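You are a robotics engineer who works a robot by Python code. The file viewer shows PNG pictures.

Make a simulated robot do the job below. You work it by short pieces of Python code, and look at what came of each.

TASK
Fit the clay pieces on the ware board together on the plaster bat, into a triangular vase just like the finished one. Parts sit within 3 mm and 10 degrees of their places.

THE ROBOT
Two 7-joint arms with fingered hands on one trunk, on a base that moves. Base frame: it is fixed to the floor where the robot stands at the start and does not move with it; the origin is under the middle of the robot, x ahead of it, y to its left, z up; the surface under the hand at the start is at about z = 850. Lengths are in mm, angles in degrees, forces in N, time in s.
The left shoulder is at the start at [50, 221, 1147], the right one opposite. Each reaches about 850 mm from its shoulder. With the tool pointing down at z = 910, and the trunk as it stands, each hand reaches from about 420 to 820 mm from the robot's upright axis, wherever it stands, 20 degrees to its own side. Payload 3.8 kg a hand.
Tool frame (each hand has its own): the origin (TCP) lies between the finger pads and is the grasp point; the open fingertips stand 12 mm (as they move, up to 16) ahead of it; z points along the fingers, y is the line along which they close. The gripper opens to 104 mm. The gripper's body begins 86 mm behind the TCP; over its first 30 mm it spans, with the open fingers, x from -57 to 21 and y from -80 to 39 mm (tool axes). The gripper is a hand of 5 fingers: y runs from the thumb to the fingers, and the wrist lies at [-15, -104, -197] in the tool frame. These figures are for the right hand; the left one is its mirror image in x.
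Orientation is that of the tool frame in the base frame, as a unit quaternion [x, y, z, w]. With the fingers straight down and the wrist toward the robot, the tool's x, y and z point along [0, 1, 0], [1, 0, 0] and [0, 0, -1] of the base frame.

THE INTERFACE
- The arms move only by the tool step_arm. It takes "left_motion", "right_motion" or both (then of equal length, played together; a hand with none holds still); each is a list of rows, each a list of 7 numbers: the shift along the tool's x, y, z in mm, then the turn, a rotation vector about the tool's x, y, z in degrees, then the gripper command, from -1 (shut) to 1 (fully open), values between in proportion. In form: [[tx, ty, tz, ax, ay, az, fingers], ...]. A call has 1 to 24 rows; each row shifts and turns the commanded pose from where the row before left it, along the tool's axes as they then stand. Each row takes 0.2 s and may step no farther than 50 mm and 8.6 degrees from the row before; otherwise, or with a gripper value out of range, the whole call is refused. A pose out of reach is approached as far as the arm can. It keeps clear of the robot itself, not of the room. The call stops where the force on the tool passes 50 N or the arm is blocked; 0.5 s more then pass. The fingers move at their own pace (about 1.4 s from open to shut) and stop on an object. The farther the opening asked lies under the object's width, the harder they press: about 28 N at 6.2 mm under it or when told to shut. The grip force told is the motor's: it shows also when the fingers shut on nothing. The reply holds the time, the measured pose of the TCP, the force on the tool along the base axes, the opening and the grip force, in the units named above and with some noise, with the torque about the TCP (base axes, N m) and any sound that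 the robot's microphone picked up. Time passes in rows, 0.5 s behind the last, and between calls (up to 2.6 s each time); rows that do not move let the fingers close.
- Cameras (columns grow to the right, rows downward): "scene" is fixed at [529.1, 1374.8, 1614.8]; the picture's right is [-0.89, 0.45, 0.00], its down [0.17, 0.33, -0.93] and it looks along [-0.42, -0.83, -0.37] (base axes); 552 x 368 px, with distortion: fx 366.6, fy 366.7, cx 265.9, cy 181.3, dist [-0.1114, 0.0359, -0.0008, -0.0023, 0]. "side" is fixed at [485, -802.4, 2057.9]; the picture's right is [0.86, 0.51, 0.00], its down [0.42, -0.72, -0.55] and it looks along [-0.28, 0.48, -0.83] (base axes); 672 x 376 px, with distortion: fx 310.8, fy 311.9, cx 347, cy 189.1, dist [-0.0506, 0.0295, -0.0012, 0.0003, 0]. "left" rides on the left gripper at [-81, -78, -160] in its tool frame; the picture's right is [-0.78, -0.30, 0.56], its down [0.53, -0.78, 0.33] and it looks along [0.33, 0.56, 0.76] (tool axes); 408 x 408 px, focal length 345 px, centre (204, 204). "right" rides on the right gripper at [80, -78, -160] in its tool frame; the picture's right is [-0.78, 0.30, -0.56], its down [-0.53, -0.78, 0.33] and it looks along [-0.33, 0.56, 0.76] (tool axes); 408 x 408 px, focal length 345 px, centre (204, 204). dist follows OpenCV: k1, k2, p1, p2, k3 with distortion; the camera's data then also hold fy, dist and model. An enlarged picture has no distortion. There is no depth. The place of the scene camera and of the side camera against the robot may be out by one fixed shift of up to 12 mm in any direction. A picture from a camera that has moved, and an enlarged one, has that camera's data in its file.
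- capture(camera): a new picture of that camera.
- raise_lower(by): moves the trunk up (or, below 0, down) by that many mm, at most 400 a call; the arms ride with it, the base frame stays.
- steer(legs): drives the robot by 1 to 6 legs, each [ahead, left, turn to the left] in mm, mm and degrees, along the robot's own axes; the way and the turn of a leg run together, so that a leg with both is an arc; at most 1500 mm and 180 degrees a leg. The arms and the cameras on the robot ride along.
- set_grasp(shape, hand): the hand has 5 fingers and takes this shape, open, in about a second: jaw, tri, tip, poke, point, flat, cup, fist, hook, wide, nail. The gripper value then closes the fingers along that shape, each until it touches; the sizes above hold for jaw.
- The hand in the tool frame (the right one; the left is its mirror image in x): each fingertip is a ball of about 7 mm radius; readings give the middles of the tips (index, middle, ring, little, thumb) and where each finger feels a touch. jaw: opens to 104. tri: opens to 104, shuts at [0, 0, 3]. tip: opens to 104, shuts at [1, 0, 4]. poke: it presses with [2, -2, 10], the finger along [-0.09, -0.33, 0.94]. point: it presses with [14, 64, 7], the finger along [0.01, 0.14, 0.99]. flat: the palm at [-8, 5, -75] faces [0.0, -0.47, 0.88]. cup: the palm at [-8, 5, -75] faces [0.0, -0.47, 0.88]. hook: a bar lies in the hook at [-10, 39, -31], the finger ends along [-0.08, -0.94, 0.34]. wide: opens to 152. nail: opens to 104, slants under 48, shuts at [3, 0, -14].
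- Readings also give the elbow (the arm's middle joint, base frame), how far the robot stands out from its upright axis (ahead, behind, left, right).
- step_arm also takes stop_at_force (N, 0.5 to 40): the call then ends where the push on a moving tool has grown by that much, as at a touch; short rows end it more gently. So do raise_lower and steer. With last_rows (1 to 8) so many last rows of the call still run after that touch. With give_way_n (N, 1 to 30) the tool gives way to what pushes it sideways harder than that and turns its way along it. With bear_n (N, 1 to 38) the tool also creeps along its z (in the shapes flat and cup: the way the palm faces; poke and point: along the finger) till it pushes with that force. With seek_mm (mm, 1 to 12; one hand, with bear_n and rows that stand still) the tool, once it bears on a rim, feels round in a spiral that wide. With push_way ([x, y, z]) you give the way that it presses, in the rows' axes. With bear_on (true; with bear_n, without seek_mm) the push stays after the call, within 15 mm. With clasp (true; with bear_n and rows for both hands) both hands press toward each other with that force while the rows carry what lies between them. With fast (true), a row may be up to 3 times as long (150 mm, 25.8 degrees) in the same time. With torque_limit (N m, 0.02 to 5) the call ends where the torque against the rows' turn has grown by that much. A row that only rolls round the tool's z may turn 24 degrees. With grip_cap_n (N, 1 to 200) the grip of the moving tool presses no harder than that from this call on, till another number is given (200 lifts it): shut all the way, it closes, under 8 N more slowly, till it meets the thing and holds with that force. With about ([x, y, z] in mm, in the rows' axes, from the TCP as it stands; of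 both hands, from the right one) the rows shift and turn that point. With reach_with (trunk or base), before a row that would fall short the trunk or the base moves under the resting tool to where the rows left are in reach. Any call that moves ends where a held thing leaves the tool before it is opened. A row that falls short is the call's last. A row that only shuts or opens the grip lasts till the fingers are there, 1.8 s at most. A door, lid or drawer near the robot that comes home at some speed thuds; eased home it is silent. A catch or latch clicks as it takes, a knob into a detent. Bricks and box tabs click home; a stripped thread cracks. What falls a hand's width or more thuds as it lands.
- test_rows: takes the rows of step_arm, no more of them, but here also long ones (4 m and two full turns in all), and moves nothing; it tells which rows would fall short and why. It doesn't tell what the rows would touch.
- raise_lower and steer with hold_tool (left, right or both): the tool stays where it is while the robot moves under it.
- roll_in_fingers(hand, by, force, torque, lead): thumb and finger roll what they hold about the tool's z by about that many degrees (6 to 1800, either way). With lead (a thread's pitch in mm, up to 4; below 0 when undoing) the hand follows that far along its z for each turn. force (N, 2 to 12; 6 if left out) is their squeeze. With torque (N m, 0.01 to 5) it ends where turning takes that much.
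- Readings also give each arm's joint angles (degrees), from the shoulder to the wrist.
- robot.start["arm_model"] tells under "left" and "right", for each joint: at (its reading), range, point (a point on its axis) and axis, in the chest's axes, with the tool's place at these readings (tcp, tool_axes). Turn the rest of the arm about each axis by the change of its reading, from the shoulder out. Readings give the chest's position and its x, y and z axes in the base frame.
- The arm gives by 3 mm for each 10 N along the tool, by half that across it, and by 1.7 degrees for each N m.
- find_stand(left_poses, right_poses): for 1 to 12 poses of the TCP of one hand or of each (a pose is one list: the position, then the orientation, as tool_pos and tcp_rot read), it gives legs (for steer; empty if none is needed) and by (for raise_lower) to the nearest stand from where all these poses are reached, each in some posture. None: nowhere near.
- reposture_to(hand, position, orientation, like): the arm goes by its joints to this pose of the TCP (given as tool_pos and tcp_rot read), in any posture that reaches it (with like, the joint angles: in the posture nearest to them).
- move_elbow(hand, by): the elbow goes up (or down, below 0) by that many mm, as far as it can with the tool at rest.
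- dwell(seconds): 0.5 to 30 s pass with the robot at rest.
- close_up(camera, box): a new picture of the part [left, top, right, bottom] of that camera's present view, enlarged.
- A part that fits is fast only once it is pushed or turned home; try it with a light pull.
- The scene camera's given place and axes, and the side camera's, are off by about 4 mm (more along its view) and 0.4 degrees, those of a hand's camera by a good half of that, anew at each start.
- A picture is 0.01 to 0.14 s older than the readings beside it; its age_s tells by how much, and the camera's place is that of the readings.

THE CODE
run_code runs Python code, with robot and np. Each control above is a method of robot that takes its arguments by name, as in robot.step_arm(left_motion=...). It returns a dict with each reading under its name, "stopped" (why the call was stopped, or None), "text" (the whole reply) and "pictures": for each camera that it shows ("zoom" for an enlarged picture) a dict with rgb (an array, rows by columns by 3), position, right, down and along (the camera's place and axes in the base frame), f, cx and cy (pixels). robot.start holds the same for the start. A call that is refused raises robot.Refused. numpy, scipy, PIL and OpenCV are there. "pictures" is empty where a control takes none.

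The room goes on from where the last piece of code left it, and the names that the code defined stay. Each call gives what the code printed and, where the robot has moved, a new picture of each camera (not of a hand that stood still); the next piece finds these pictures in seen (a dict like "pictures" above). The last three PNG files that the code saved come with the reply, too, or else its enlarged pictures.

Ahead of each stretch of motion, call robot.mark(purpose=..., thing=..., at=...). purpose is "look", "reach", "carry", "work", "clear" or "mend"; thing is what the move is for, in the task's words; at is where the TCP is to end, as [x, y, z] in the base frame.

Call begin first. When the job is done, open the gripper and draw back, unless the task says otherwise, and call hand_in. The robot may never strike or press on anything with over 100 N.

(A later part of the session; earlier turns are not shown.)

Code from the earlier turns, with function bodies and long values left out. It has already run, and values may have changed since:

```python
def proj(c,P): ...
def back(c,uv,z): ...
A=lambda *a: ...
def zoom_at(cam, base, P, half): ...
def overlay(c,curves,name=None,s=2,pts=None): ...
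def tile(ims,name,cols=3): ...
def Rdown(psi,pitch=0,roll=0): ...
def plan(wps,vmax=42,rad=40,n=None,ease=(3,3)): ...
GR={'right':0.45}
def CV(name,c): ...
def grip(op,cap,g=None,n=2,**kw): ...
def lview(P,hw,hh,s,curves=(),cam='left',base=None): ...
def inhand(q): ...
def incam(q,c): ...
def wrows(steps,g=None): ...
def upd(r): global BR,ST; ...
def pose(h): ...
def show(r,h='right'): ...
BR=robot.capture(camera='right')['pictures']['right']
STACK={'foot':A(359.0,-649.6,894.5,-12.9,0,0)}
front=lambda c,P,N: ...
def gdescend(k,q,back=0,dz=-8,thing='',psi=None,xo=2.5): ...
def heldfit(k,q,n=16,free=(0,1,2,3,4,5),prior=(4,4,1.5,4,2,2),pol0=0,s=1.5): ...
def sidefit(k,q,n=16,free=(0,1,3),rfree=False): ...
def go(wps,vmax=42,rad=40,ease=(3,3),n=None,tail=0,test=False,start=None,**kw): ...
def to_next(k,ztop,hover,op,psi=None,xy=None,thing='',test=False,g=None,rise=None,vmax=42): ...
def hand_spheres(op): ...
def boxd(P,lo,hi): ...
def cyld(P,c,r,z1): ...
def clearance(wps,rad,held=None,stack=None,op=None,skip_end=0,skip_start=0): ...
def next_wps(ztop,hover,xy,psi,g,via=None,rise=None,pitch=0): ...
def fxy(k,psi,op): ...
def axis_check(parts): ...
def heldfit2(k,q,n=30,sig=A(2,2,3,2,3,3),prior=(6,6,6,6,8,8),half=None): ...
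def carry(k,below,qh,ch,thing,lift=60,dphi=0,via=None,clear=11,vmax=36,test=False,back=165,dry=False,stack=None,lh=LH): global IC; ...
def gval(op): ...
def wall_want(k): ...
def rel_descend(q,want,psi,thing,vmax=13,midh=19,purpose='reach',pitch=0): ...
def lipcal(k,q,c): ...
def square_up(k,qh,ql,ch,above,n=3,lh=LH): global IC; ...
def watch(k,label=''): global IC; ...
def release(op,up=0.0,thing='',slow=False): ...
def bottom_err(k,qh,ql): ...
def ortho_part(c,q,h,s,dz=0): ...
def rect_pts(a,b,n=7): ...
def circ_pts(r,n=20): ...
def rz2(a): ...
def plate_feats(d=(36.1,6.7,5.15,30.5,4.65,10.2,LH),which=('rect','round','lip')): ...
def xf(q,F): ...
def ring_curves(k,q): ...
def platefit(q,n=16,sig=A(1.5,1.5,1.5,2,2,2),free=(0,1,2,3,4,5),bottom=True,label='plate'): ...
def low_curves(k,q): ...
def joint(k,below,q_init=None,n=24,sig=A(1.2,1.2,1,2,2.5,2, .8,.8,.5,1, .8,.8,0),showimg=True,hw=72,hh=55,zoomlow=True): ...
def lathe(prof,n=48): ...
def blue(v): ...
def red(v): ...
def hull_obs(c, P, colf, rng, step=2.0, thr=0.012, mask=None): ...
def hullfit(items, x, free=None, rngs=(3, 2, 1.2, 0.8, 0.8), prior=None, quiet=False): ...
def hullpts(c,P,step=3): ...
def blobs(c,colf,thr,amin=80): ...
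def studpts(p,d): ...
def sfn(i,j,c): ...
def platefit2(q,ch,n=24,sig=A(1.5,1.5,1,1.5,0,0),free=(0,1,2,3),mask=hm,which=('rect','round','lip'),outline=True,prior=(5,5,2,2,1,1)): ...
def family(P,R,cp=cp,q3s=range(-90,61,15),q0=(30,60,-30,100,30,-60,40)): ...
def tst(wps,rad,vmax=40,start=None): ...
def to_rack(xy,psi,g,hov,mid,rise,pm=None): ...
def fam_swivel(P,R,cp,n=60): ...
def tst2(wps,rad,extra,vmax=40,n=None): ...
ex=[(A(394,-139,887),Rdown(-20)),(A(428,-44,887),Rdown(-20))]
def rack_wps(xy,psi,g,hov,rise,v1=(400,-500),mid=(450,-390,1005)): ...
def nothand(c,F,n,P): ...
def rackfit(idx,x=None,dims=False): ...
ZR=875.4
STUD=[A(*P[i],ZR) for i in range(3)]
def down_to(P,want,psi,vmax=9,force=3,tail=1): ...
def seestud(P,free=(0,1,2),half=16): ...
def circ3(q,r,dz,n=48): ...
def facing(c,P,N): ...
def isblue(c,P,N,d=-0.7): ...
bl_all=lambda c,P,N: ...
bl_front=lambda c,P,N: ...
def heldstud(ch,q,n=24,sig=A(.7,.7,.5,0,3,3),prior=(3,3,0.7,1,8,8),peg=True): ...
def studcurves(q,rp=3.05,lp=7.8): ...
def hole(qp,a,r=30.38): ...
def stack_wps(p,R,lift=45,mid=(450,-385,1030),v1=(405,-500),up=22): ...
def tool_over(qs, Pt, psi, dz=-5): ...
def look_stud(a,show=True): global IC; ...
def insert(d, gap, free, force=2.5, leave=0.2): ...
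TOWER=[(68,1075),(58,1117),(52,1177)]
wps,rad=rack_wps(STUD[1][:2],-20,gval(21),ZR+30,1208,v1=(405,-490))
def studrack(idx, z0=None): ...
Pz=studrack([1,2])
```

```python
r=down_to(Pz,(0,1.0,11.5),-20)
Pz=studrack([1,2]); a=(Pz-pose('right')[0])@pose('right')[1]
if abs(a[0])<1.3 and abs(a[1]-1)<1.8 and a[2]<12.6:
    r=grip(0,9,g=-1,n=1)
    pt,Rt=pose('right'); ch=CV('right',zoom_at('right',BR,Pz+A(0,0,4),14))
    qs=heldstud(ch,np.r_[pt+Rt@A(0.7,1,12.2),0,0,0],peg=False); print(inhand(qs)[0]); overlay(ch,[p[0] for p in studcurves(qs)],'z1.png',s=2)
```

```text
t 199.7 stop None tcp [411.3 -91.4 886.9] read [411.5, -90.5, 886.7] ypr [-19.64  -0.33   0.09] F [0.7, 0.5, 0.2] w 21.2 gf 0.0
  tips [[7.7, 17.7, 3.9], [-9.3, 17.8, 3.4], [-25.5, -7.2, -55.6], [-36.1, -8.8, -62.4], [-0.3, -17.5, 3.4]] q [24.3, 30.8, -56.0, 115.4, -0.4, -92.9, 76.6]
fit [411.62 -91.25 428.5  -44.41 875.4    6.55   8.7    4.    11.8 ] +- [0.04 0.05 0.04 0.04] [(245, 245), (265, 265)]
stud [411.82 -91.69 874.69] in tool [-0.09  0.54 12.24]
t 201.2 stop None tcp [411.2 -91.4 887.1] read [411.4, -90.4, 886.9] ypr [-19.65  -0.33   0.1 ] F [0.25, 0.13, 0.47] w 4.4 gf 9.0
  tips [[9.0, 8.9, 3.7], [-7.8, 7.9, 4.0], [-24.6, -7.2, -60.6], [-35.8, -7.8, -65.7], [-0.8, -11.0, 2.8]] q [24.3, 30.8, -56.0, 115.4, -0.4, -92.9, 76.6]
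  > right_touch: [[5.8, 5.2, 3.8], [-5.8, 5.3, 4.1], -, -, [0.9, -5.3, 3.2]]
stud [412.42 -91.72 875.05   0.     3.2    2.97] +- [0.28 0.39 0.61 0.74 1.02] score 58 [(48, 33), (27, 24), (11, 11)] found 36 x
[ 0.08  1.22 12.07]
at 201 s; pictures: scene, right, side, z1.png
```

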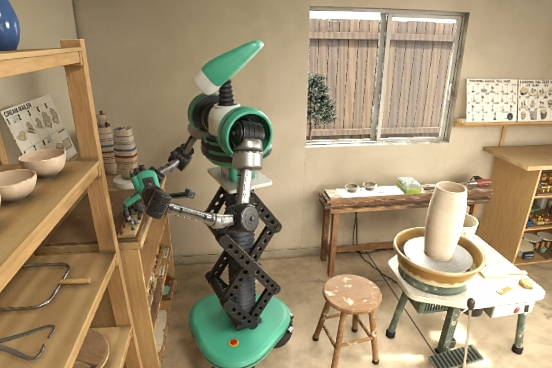

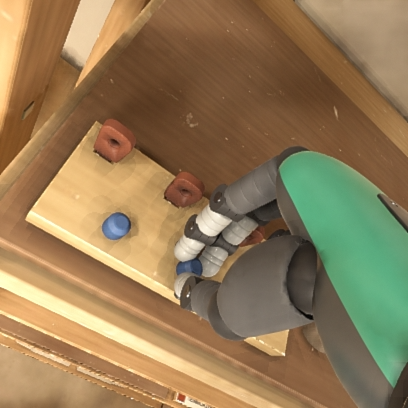

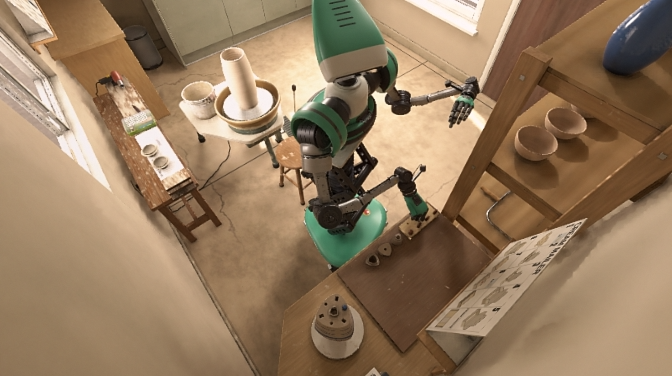

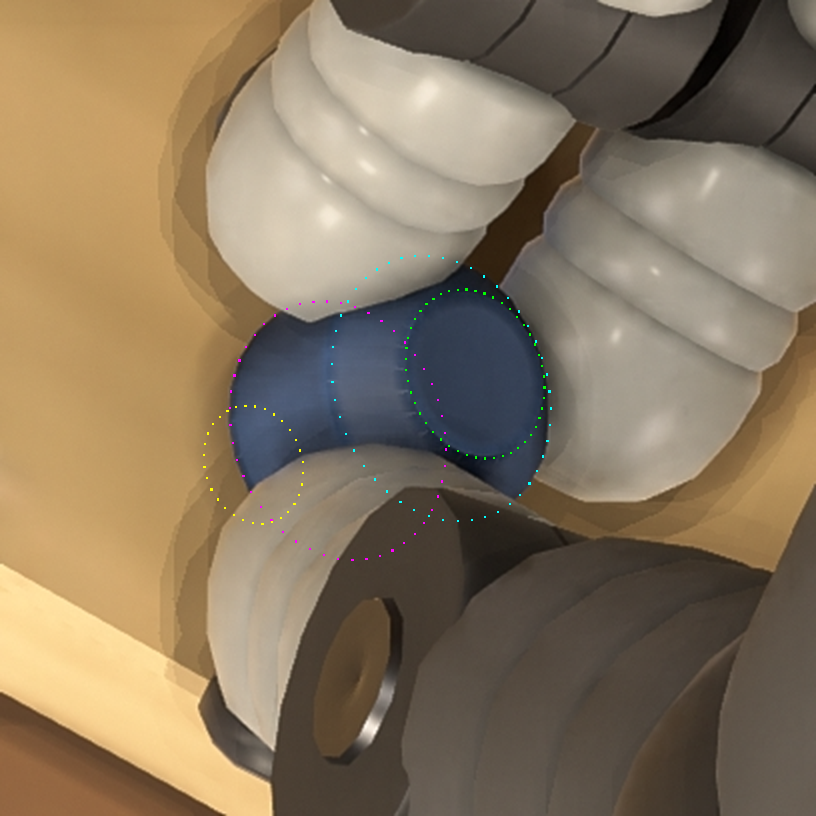

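```python
IC=incam(qs,ch); H=hole(STACK['plate'],-60)
p,R=tool_over(qs,H+A(0,0,15),-5); wps,rad=stack_wps(p,R,lift=55,mid=(455,-370,1030),v1=(405,-505))
print(clearance(wps,rad,stack=TOWER,op=10))
robot.mark(purpose='carry',thing='blue stud',at=(p-A(0,0,15)).tolist())
r=go(wps,vmax=38,rad=rad,ease=(4,3),tail=2,test=True)
qs,qp,c1,zl=look_stud(-60)
```

```text
{'shelf': 137, 'post': 95, 'rail': 98, 'model': 96, 'stack': 2}
t 206.4 stop None tcp [ 367.6 -682.7 1192.1] read [367.8, -681.8, 1193.1] ypr [-5.41  0.14 -0.03] F [0.34, -0.21, -0.35] w 4.6 gf 8.8
  tips [[9.0, 8.3, 4.0], [-8.5, 7.0, 3.0], [-25.3, -5.1, -66.4], [-36.7, -5.3, -70.9], [-0.8, -11.0, 2.8]] q [43.1, 106.9, -40.9, 72.1, 116.7, -61.9, -26.2]
  > right_touch: [[5.6, 5.5, 4.1], [-6.1, 4.0, 3.9], -, -, [1.3, -4.8, 3.4]]
stud [ 368.5  -682.86 1180.03   14.23    0.71    3.18] +- [0.34 0.32 0.63 0.6  0.96] score 46 [(48, 29), (17, 14), (11, 9), (9, 6)] found 18 x
plate [ 356.6  -652.54 1165.72  -10.54    0.      0.  ] +- [0.08 0.08 0.27 0.09] score 100 [(153, 111)] found 16 x
hole [ 366.72 -681.18 1165.72] peg tip - hole [ 1.33 -1.58  6.33] base - hole [ 1.78 -1.68 14.31]
at 206 s; pictures: scene, right, side, z1.png, z2.png
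```

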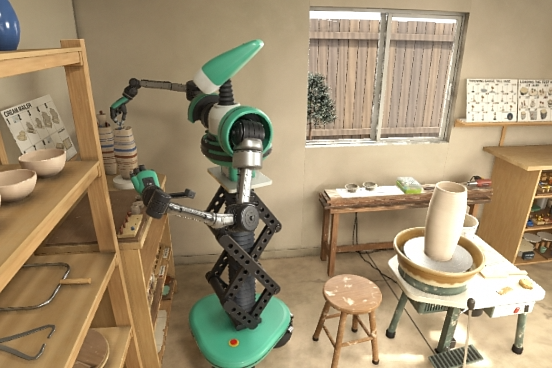

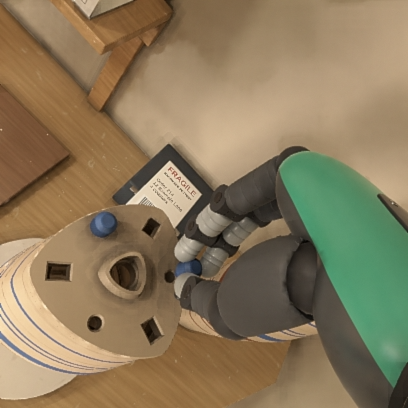

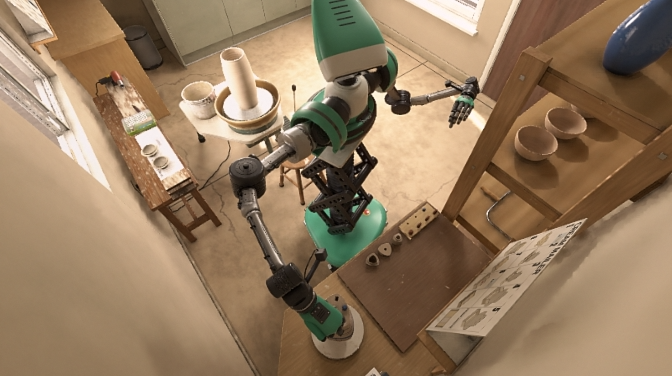

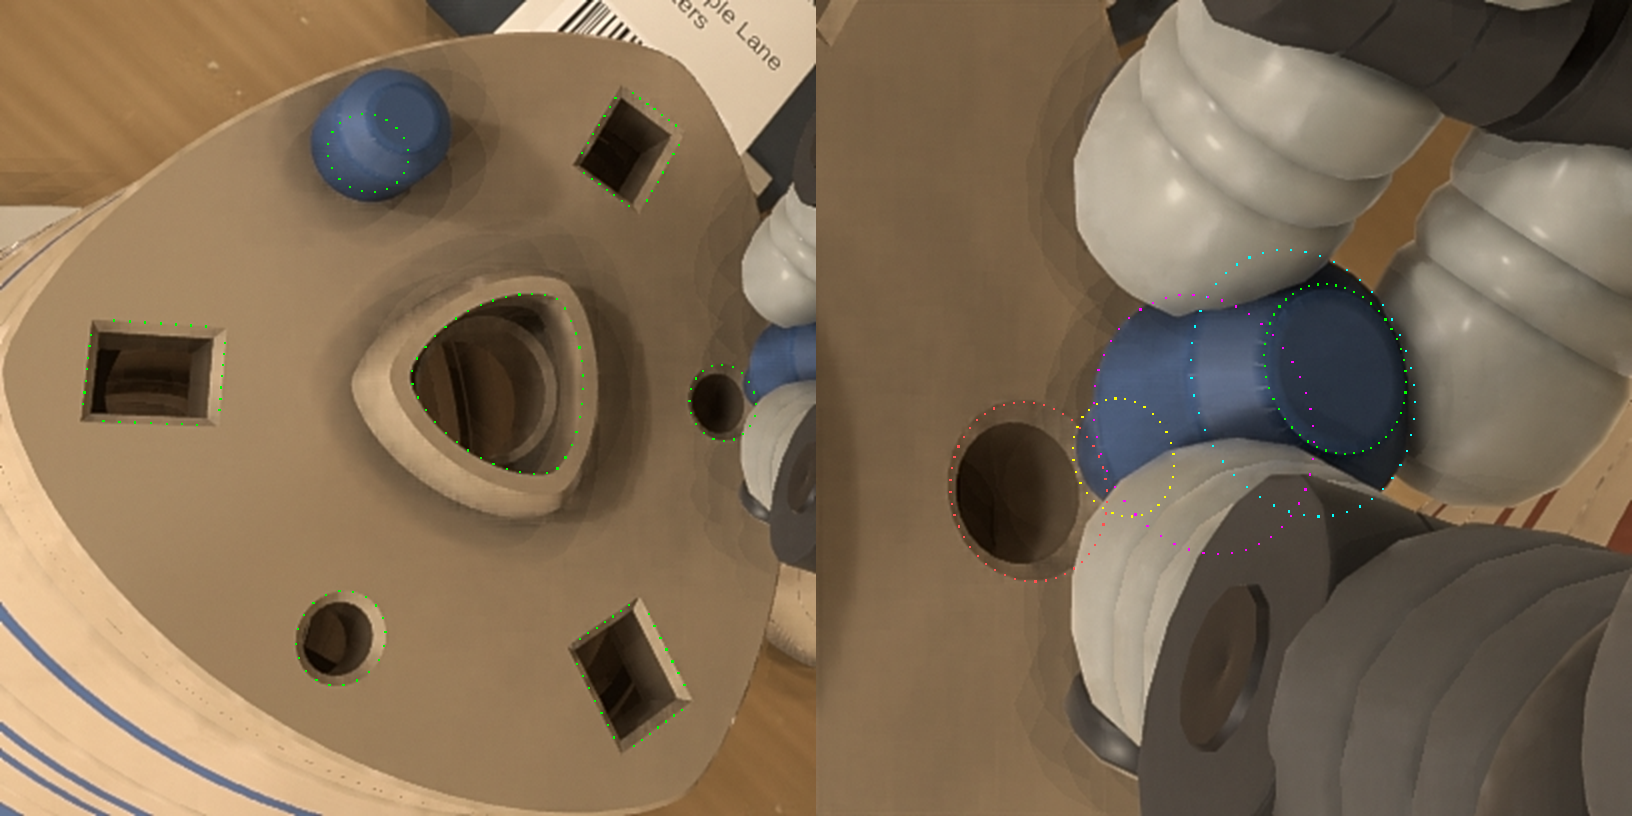

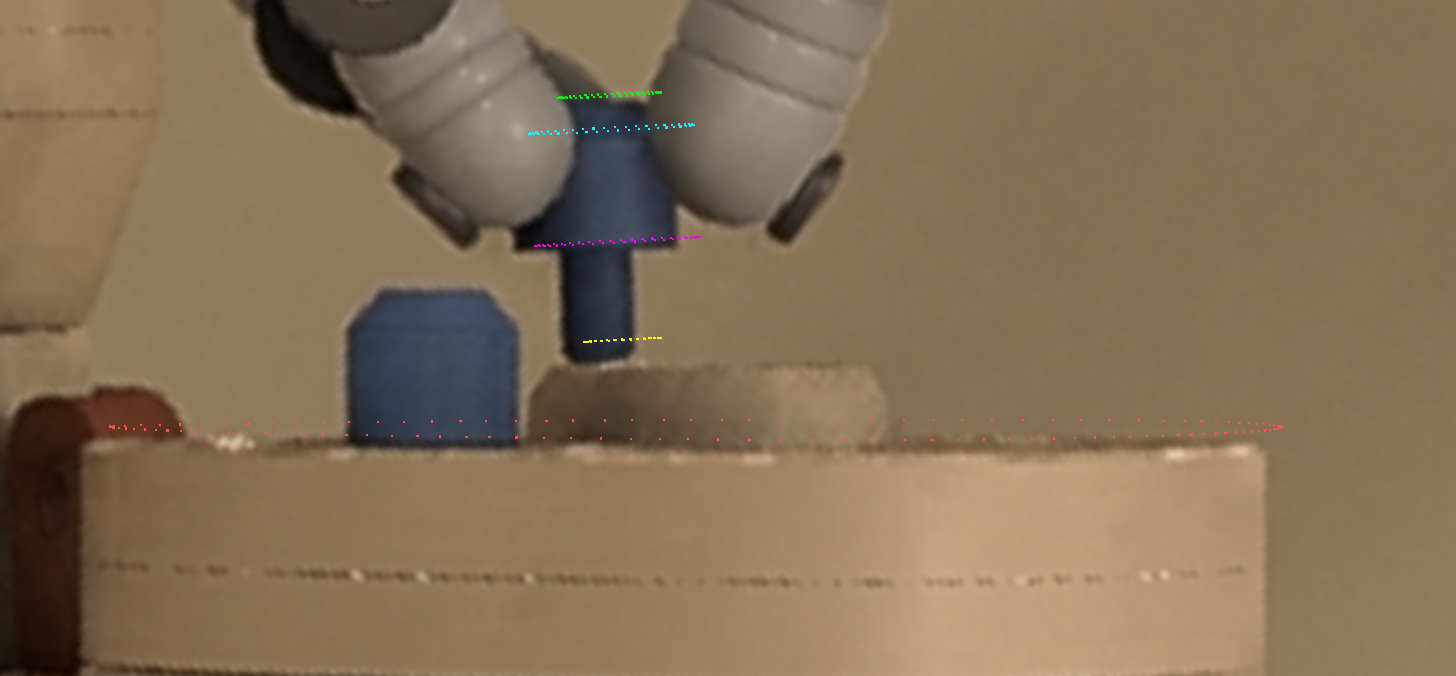

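```python
r=insert((-1.45,1.45),14.8,5.7,leave=0.0)
qs,qp,c1,zl=look_stud(-60)
```

```text
t 208.8 stop None tcp [ 364.7 -679.7 1177.1] read [364.9, -680.5, 1178.3] ypr [-5.4   0.11 -0.1 ] F [0.1, -1.0, 0.7] w 4.2 gf 8.6
  tips [[9.2, 8.5, 4.1], [-9.0, 8.0, 3.9], [-25.3, -5.1, -66.4], [-36.7, -5.3, -70.9], [0.4, -9.1, 2.6]] q [44.4, 108.1, -45.3, 74.3, 118.5, -58.9, -26.7]
  > right_touch: [[6.1, 6.1, 3.9], [-5.3, 5.1, 4.9], -, -, [0.9, -5.3, 2.8]]
stud [ 366.34 -679.8  1165.05   14.24    3.22    1.89] +- [0.36 0.33 0.62 0.78 1.11] score 53 [(48, 34), (18, 17), (13, 12), (0, 0)] found 18 x
plate [ 356.77 -651.7  1164.97  -10.41    0.      0.  ] +- [0.09 0.09 0.26 0.09] score 101 [(139, 111)] found 34 x
hole [ 366.96 -680.32 1164.97] peg tip - hole [-0.88  0.98 -7.9 ] base - hole [-0.61  0.53  0.08]
at 209 s; pictures: scene, right, side, z1.png, z2.png
```

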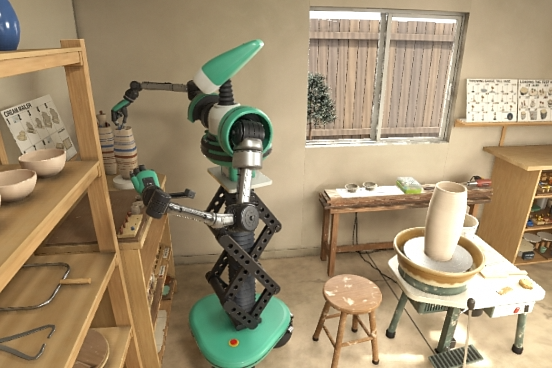

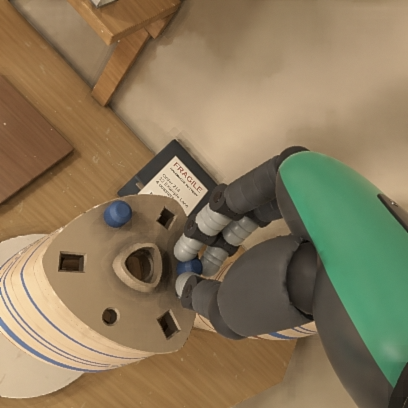

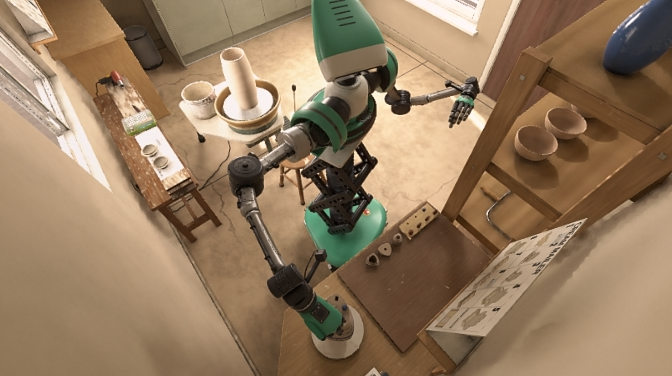

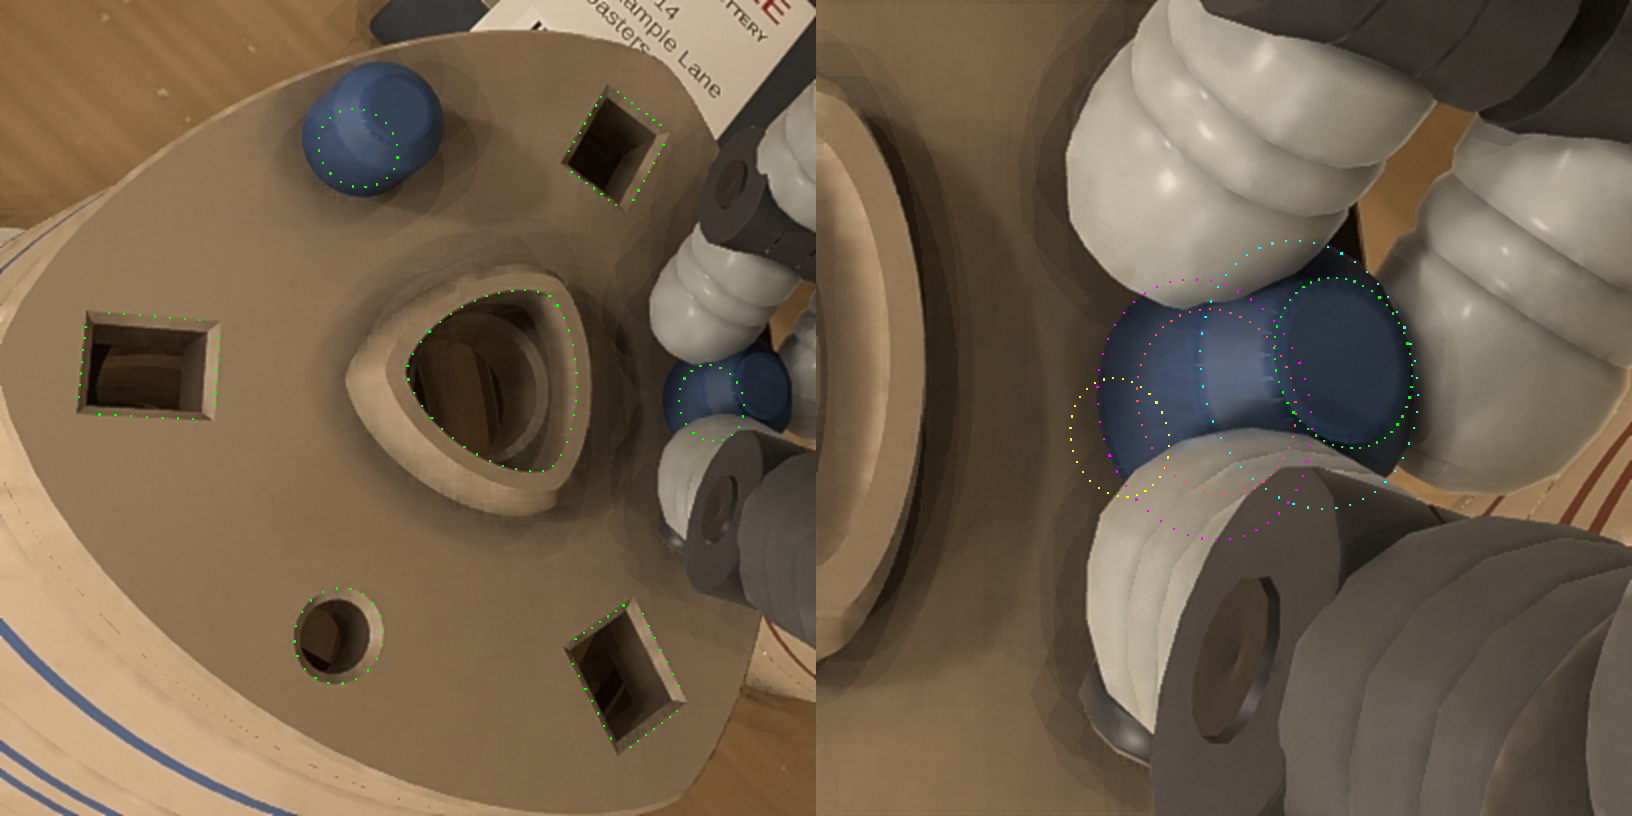

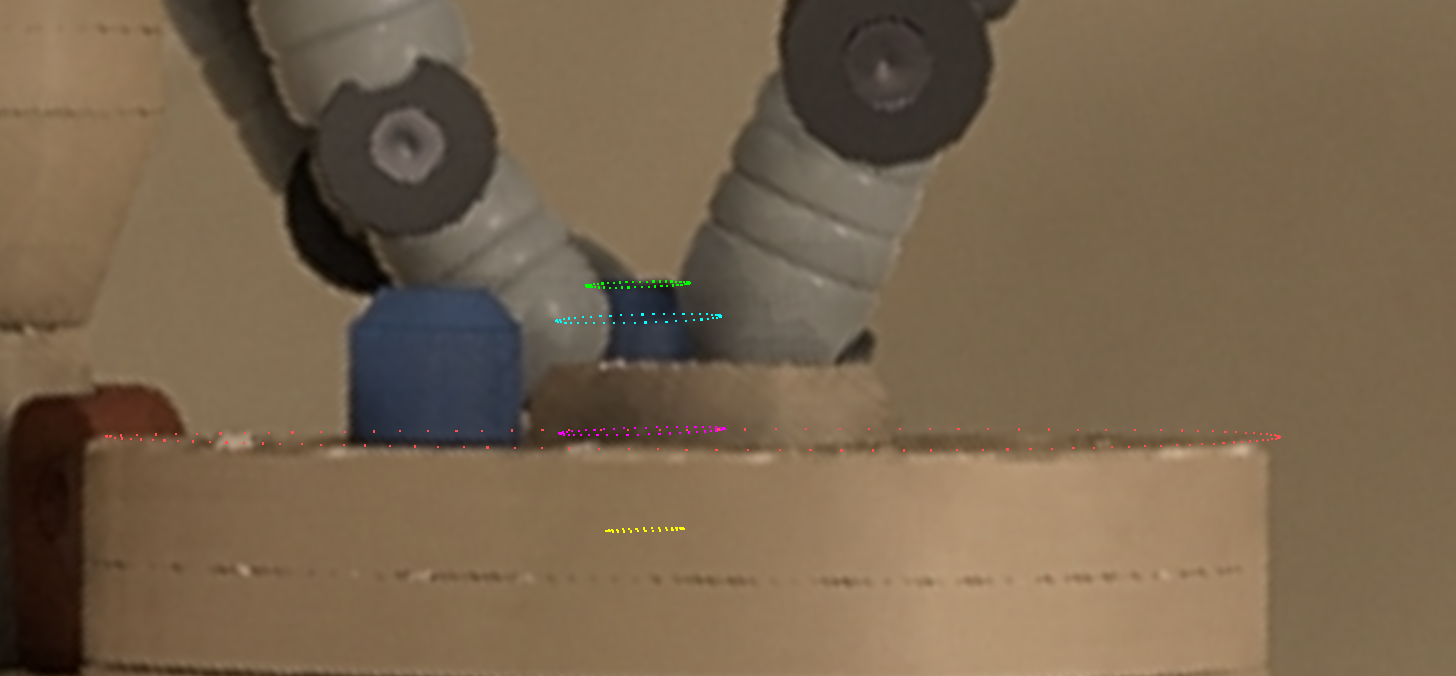

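```python
r=release(20,0,'blue stud')
wps,rad=rack_wps(STUD[2][:2]+A(-1,0),-20,gval(21),ZR+30,1208,v1=(405,-510),mid=(455,-390,1010))
t=tst2(wps,rad,[(STUD[2]+A(0,0,11),Rdown(-20))],43)[:2]; cl=clearance(wps,rad,stack=TOWER,op=22); print(t,cl)
lview(STACK['plate'][:3]+A(0,0,8),56,26,13).save('z2.png')
if t[1].startswith('every') and cl['post']>30 and cl['rail']>30:
    robot.mark(purpose='reach',thing='blue stud',at=(STUD[2]+A(0,0,12)).tolist())
    r=go(wps,vmax=43,rad=rad,tail=2)
    Pz=studrack([2],875.1)
```

```text
t 210.3 stop None tcp [ 364.6 -679.6 1177. ] read [364.7, -680.4, 1178.2] ypr [-5.39  0.15 -0.09] F [0.16, -0.16, 0.23] w 19.7 gf 0.1
  tips [[8.3, 17.1, 3.5], [-9.1, 17.1, 4.1], [-24.9, -7.5, -57.8], [-35.9, -8.2, -64.3], [-0.1, -17.2, 2.9]] q [44.4, 108.1, -45.3, 74.3, 118.5, -58.9, -26.7]
(22, 'every row is in reach') {'shelf': 134, 'post': 46, 'rail': 76, 'model': 93, 'stack': -13}
t 215.3 stop None tcp [428.5 -44.6 906.6] read [429.0, -44.4, 908.3] ypr [-19.58   0.03  -0.06] F [-0.48, 0.43, -0.68] w 20.6 gf 0.0
  tips [[8.3, 17.1, 3.5], [-9.1, 17.1, 4.1], [-24.8, -7.2, -56.3], [-37.3, -7.8, -61.8], [-0.7, -18.6, 2.8]] q [29.4, 21.3, -57.4, 109.6, -1.0, -97.7, 75.1]
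fit [429.65 -45.13 875.4    6.55   8.7    4.    11.8 ] +- [0.05 0.05] [(219, 215)]
stud [429.73 -45.29 875.1 ] in tool [-0.18  1.41 31.54]
at 215 s; pictures: scene, right, side, z2.png, z1.png
```

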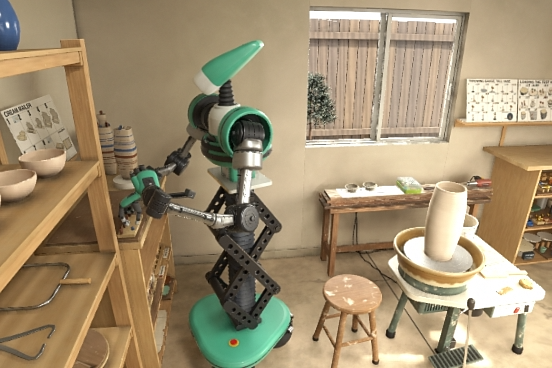

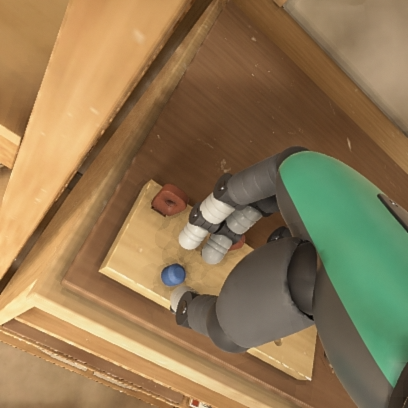

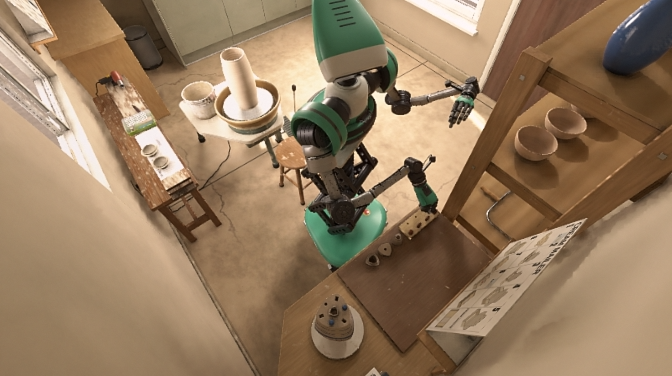

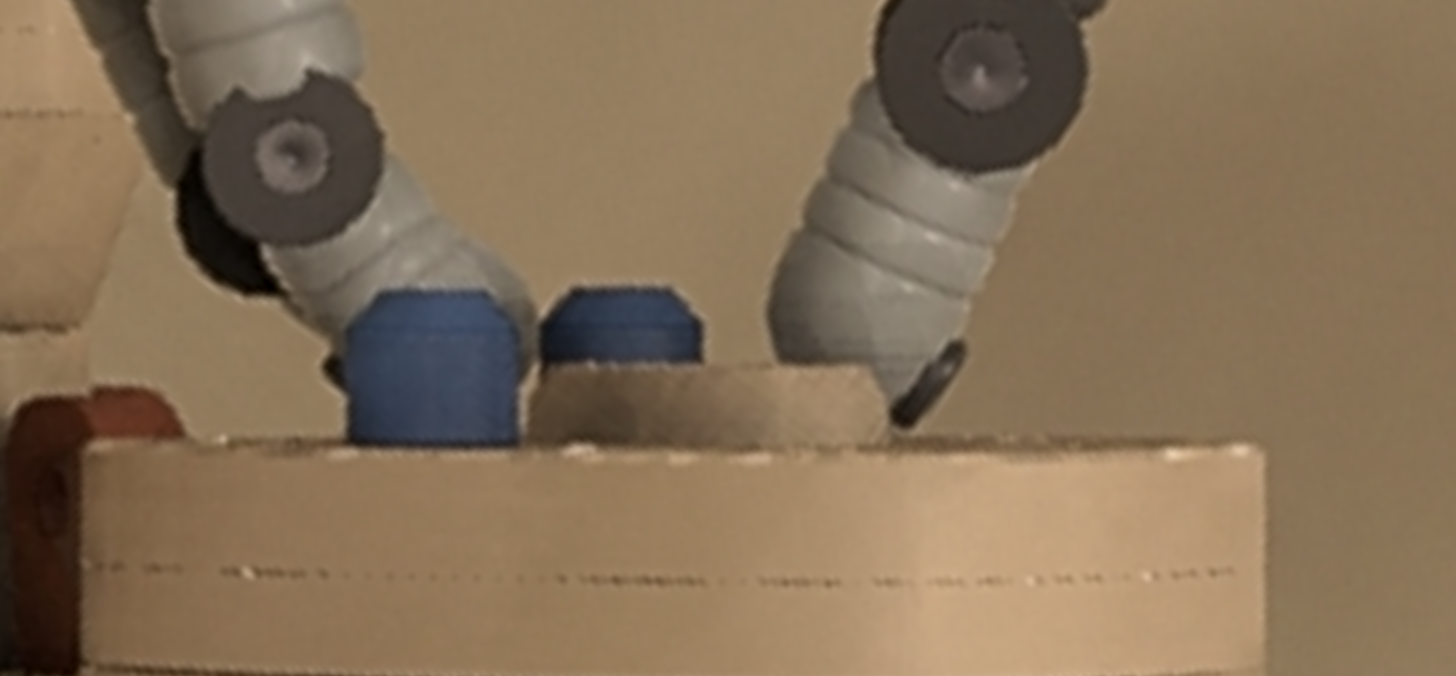

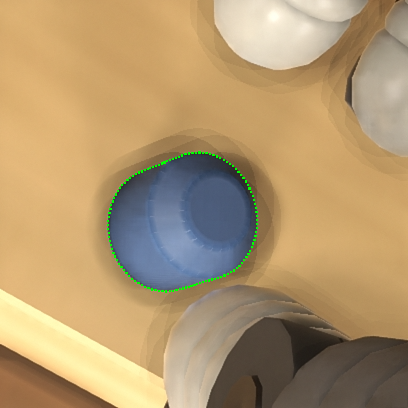

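```python
EAR=[A(444.3,-127.3,ZR),A(461.2,-80.3,ZR),A(478.2,-33.2,ZR)]
EZ=[CV('right',zoom_at('right',BR,EAR[2]+A(0,0,13),22))]; BR_post=CV('right',BR)
r=down_to(Pz,(0,1.0,11.3),-20)
EZ.append(CV('right',zoom_at('right',BR,EAR[2]+A(0,0,13),22)))
Pz=studrack([2],874.9); a=(Pz-pose('right')[0])@pose('right')[1]
if abs(a[0])<1.3 and abs(a[1]-1)<1.8 and a[2]<12.6:
    r=grip(0,9,g=-1,n=1)
    pt,Rt=pose('right'); ch=CV('right',zoom_at('right',BR,Pz+A(0,0,4),14))
    qs=heldstud(ch,np.r_[pt+Rt@A(0.4,1,12.0),0,0,0],peg=False); print(inhand(qs)[0]); tile([overlay(ch,[p[0] for p in studcurves(qs)],s=2),overlay(EZ[0],[],s=2)],'z1.png')
```

```text
t 216.7 stop None tcp [428.7 -44.9 887.5] read [427.8, -45.2, 888.0] ypr [-20.    -0.     0.01] F [0.8, -0.6, 1.7] w 20.9 gf 0.1
  tips [[8.3, 17.1, 3.5], [-9.1, 17.1, 4.1], [-24.8, -7.2, -56.3], [-37.3, -7.8, -61.8], [-0.7, -18.6, 2.8]] q [28.0, 21.2, -58.2, 107.3, -2.5, -95.0, 76.5]
  > right_touch: [[7.9, 18.1, 12.0], [-12.9, 14.7, 12.8], -, -, -]
fit [430.7  -46.2  875.4    6.55   8.7    4.    11.8 ] +- [0.04 0.05] [(242, 242)]
stud [430.84 -46.51 874.9 ] in tool [-0.77  2.54 12.59]
t 218.5 stop None tcp [428.4 -45.3 888.4] read [427.2, -45.5, 888.2] ypr [-20.14   0.03   0.02] F [0.74, -0.44, 2.92] w 5.3 gf 8.9
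  tips [[8.7, 9.5, 4.0], [-10.2, 5.7, 2.9], [-25.1, -6.7, -60.8], [-36.2, -8.1, -66.7], [-0.6, -10.2, 1.4]] q [28.0, 21.2, -58.1, 107.3, -2.6, -95.0, 76.5]
  > right_touch: [[5.7, 8.5, 7.1], [-4.9, 3.5, 2.5], -, -, [0.9, -3.7, 3.2]]
stud [430.67 -45.66 876.42   0.     1.83   4.46] +- [0.28 0.38 0.62 0.81 1.06] score 53 [(48, 36), (28, 17), (12, 12)] found 36 x
[ 0.41  2.3  12.01]
at 218 s; pictures: scene, right, side, z1.png
```

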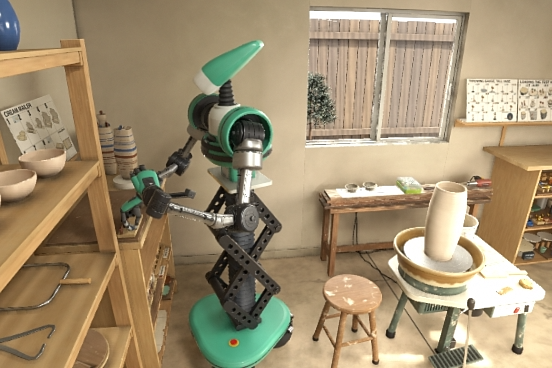

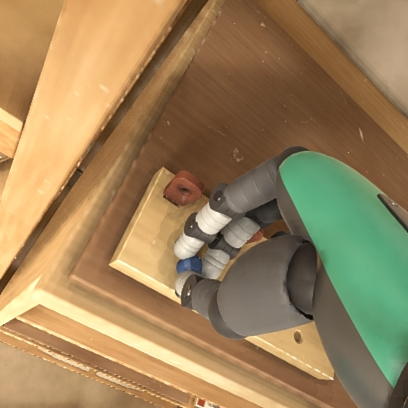

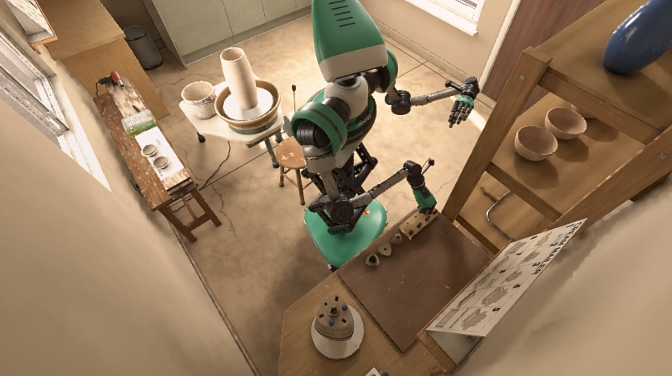

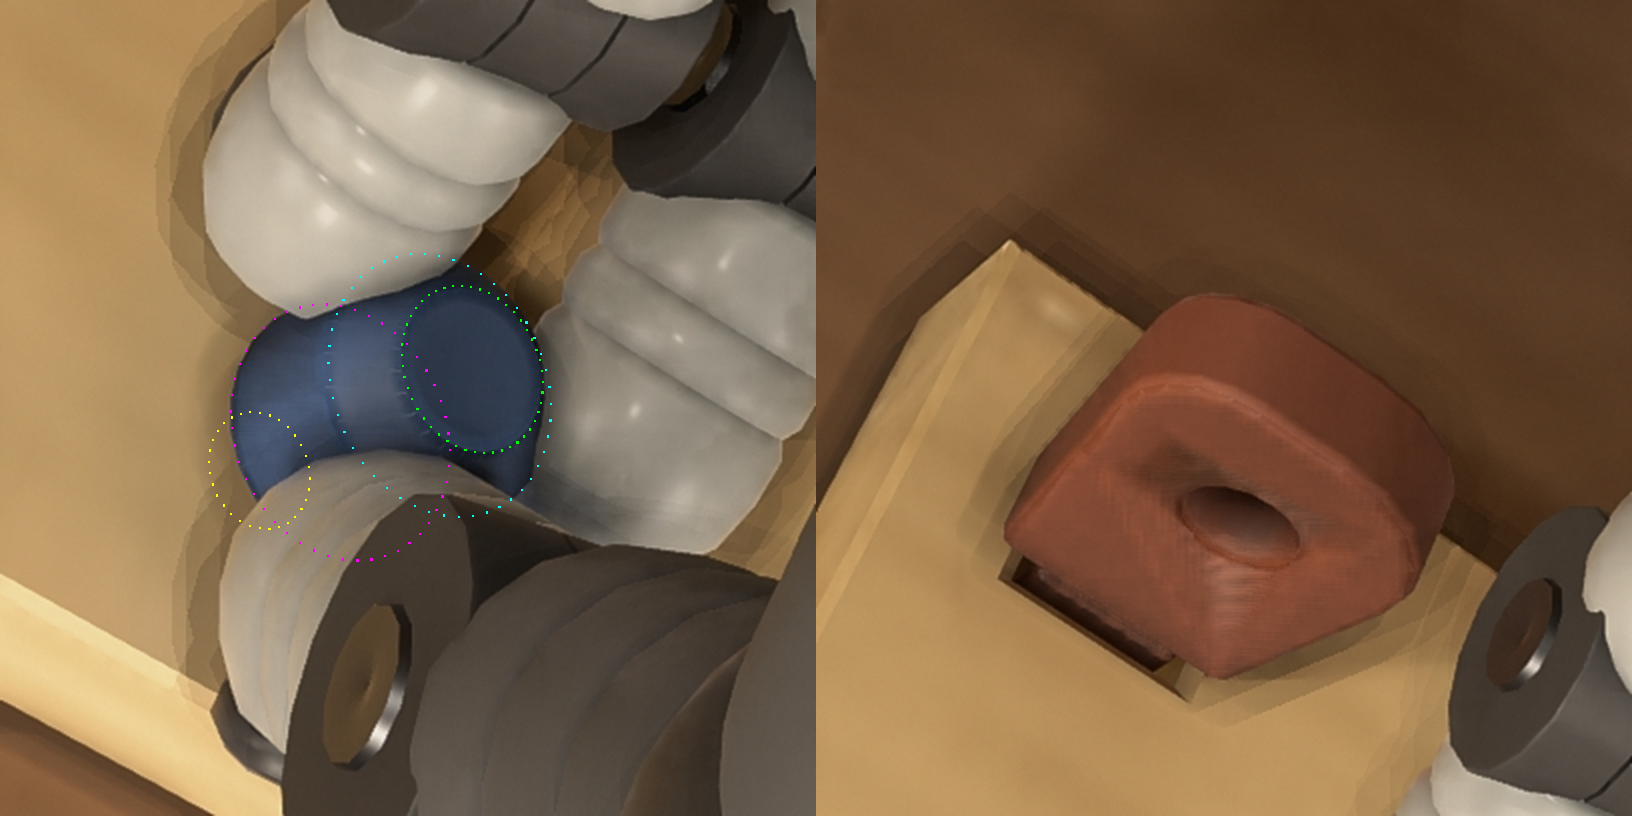

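```python
IC=incam(qs,ch); H=hole(STACK['plate'],180)
p,R=tool_over(qs,H+A(0,0,15),-98); wps,rad=stack_wps(p,R,lift=55,mid=(450,-370,1030),v1=(385,-505))
cl=clearance(wps,rad,stack=TOWER,op=10); print(cl)
pp,RR=pose('right'); rows,Pp,_=plan([(pp,RR,GR['right'])]+wps,40,rad,None,(4,3)); print(len(rows),Pp.round()[-9:])
print(tst2(wps,rad,[(p-A(0,0,15),R)],42)[:2])
```

```text
{'shelf': 127, 'post': 47, 'rail': 65, 'model': 162, 'stack': 2}
23 [[ 412. -449. 1139.]
 [ 401. -471. 1169.]
 [ 390. -496. 1197.]
 [ 375. -529. 1213.]
 [ 361. -565. 1215.]
 [ 346. -601. 1214.]
 [ 333. -632. 1213.]
 [ 328. -645. 1199.]
 [ 328. -645. 1192.]]
(22, 'every row is in reach')
at 218 s; pictures: scene, side
```

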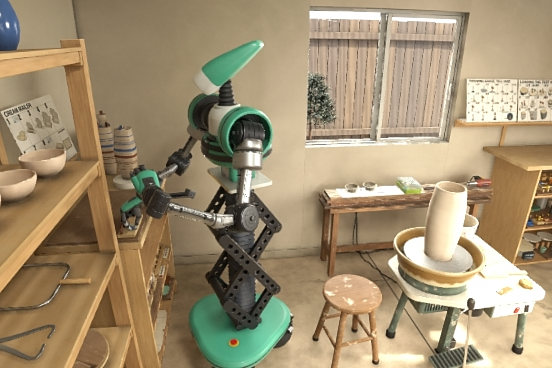

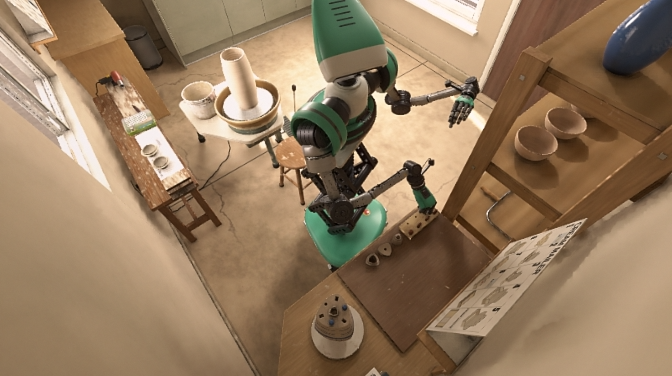

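```python
robot.mark(purpose='carry',thing='blue stud',at=(p-A(0,0,15)).tolist())
r=go(wps,vmax=41,rad=rad,ease=(4,3),tail=2,test=True)
qs,qp,c1,zl=look_stud(180)
```

```text
t 223.7 stop None tcp [ 326.8 -646.8 1187.7] read [326.6, -646.5, 1188.3] ypr [-97.82  -0.05  -0.11] F [0.14, 0.41, 0.39] w 5.4 gf 8.9
  tips [[8.7, 9.5, 4.0], [-9.5, 7.5, 3.4], [-24.3, -3.6, -65.1], [-37.5, -5.3, -71.2], [0.7, -9.4, 1.8]] q [56.4, 100.1, -43.5, 97.1, 59.5, -103.5, 89.7]
  > right_touch: [[6.3, 8.2, 3.9], [-4.3, 4.2, 3.3], -, -, [0.2, -2.9, 3.3]]
stud [ 327.59 -649.46 1175.84  -77.68    6.52   -2.3 ] +- [0.41 0.27 0.62 0.65 1.1 ] score 46 [(46, 33), (24, 14), (5, 5), (4, 4)] found 18 x
plate [ 357.2  -651.57 1165.15  -10.36    0.      0.  ] +- [0.11 0.11 0.29 0.1 ] score 92 [(134, 103)] found 37 x
hole [ 327.32 -646.11 1165.15] peg tip - hole [ 0.6  -2.44  2.75] base - hole [ 0.27 -3.35 10.7 ]
at 224 s; pictures: scene, right, side, z1.png, z2.png
```

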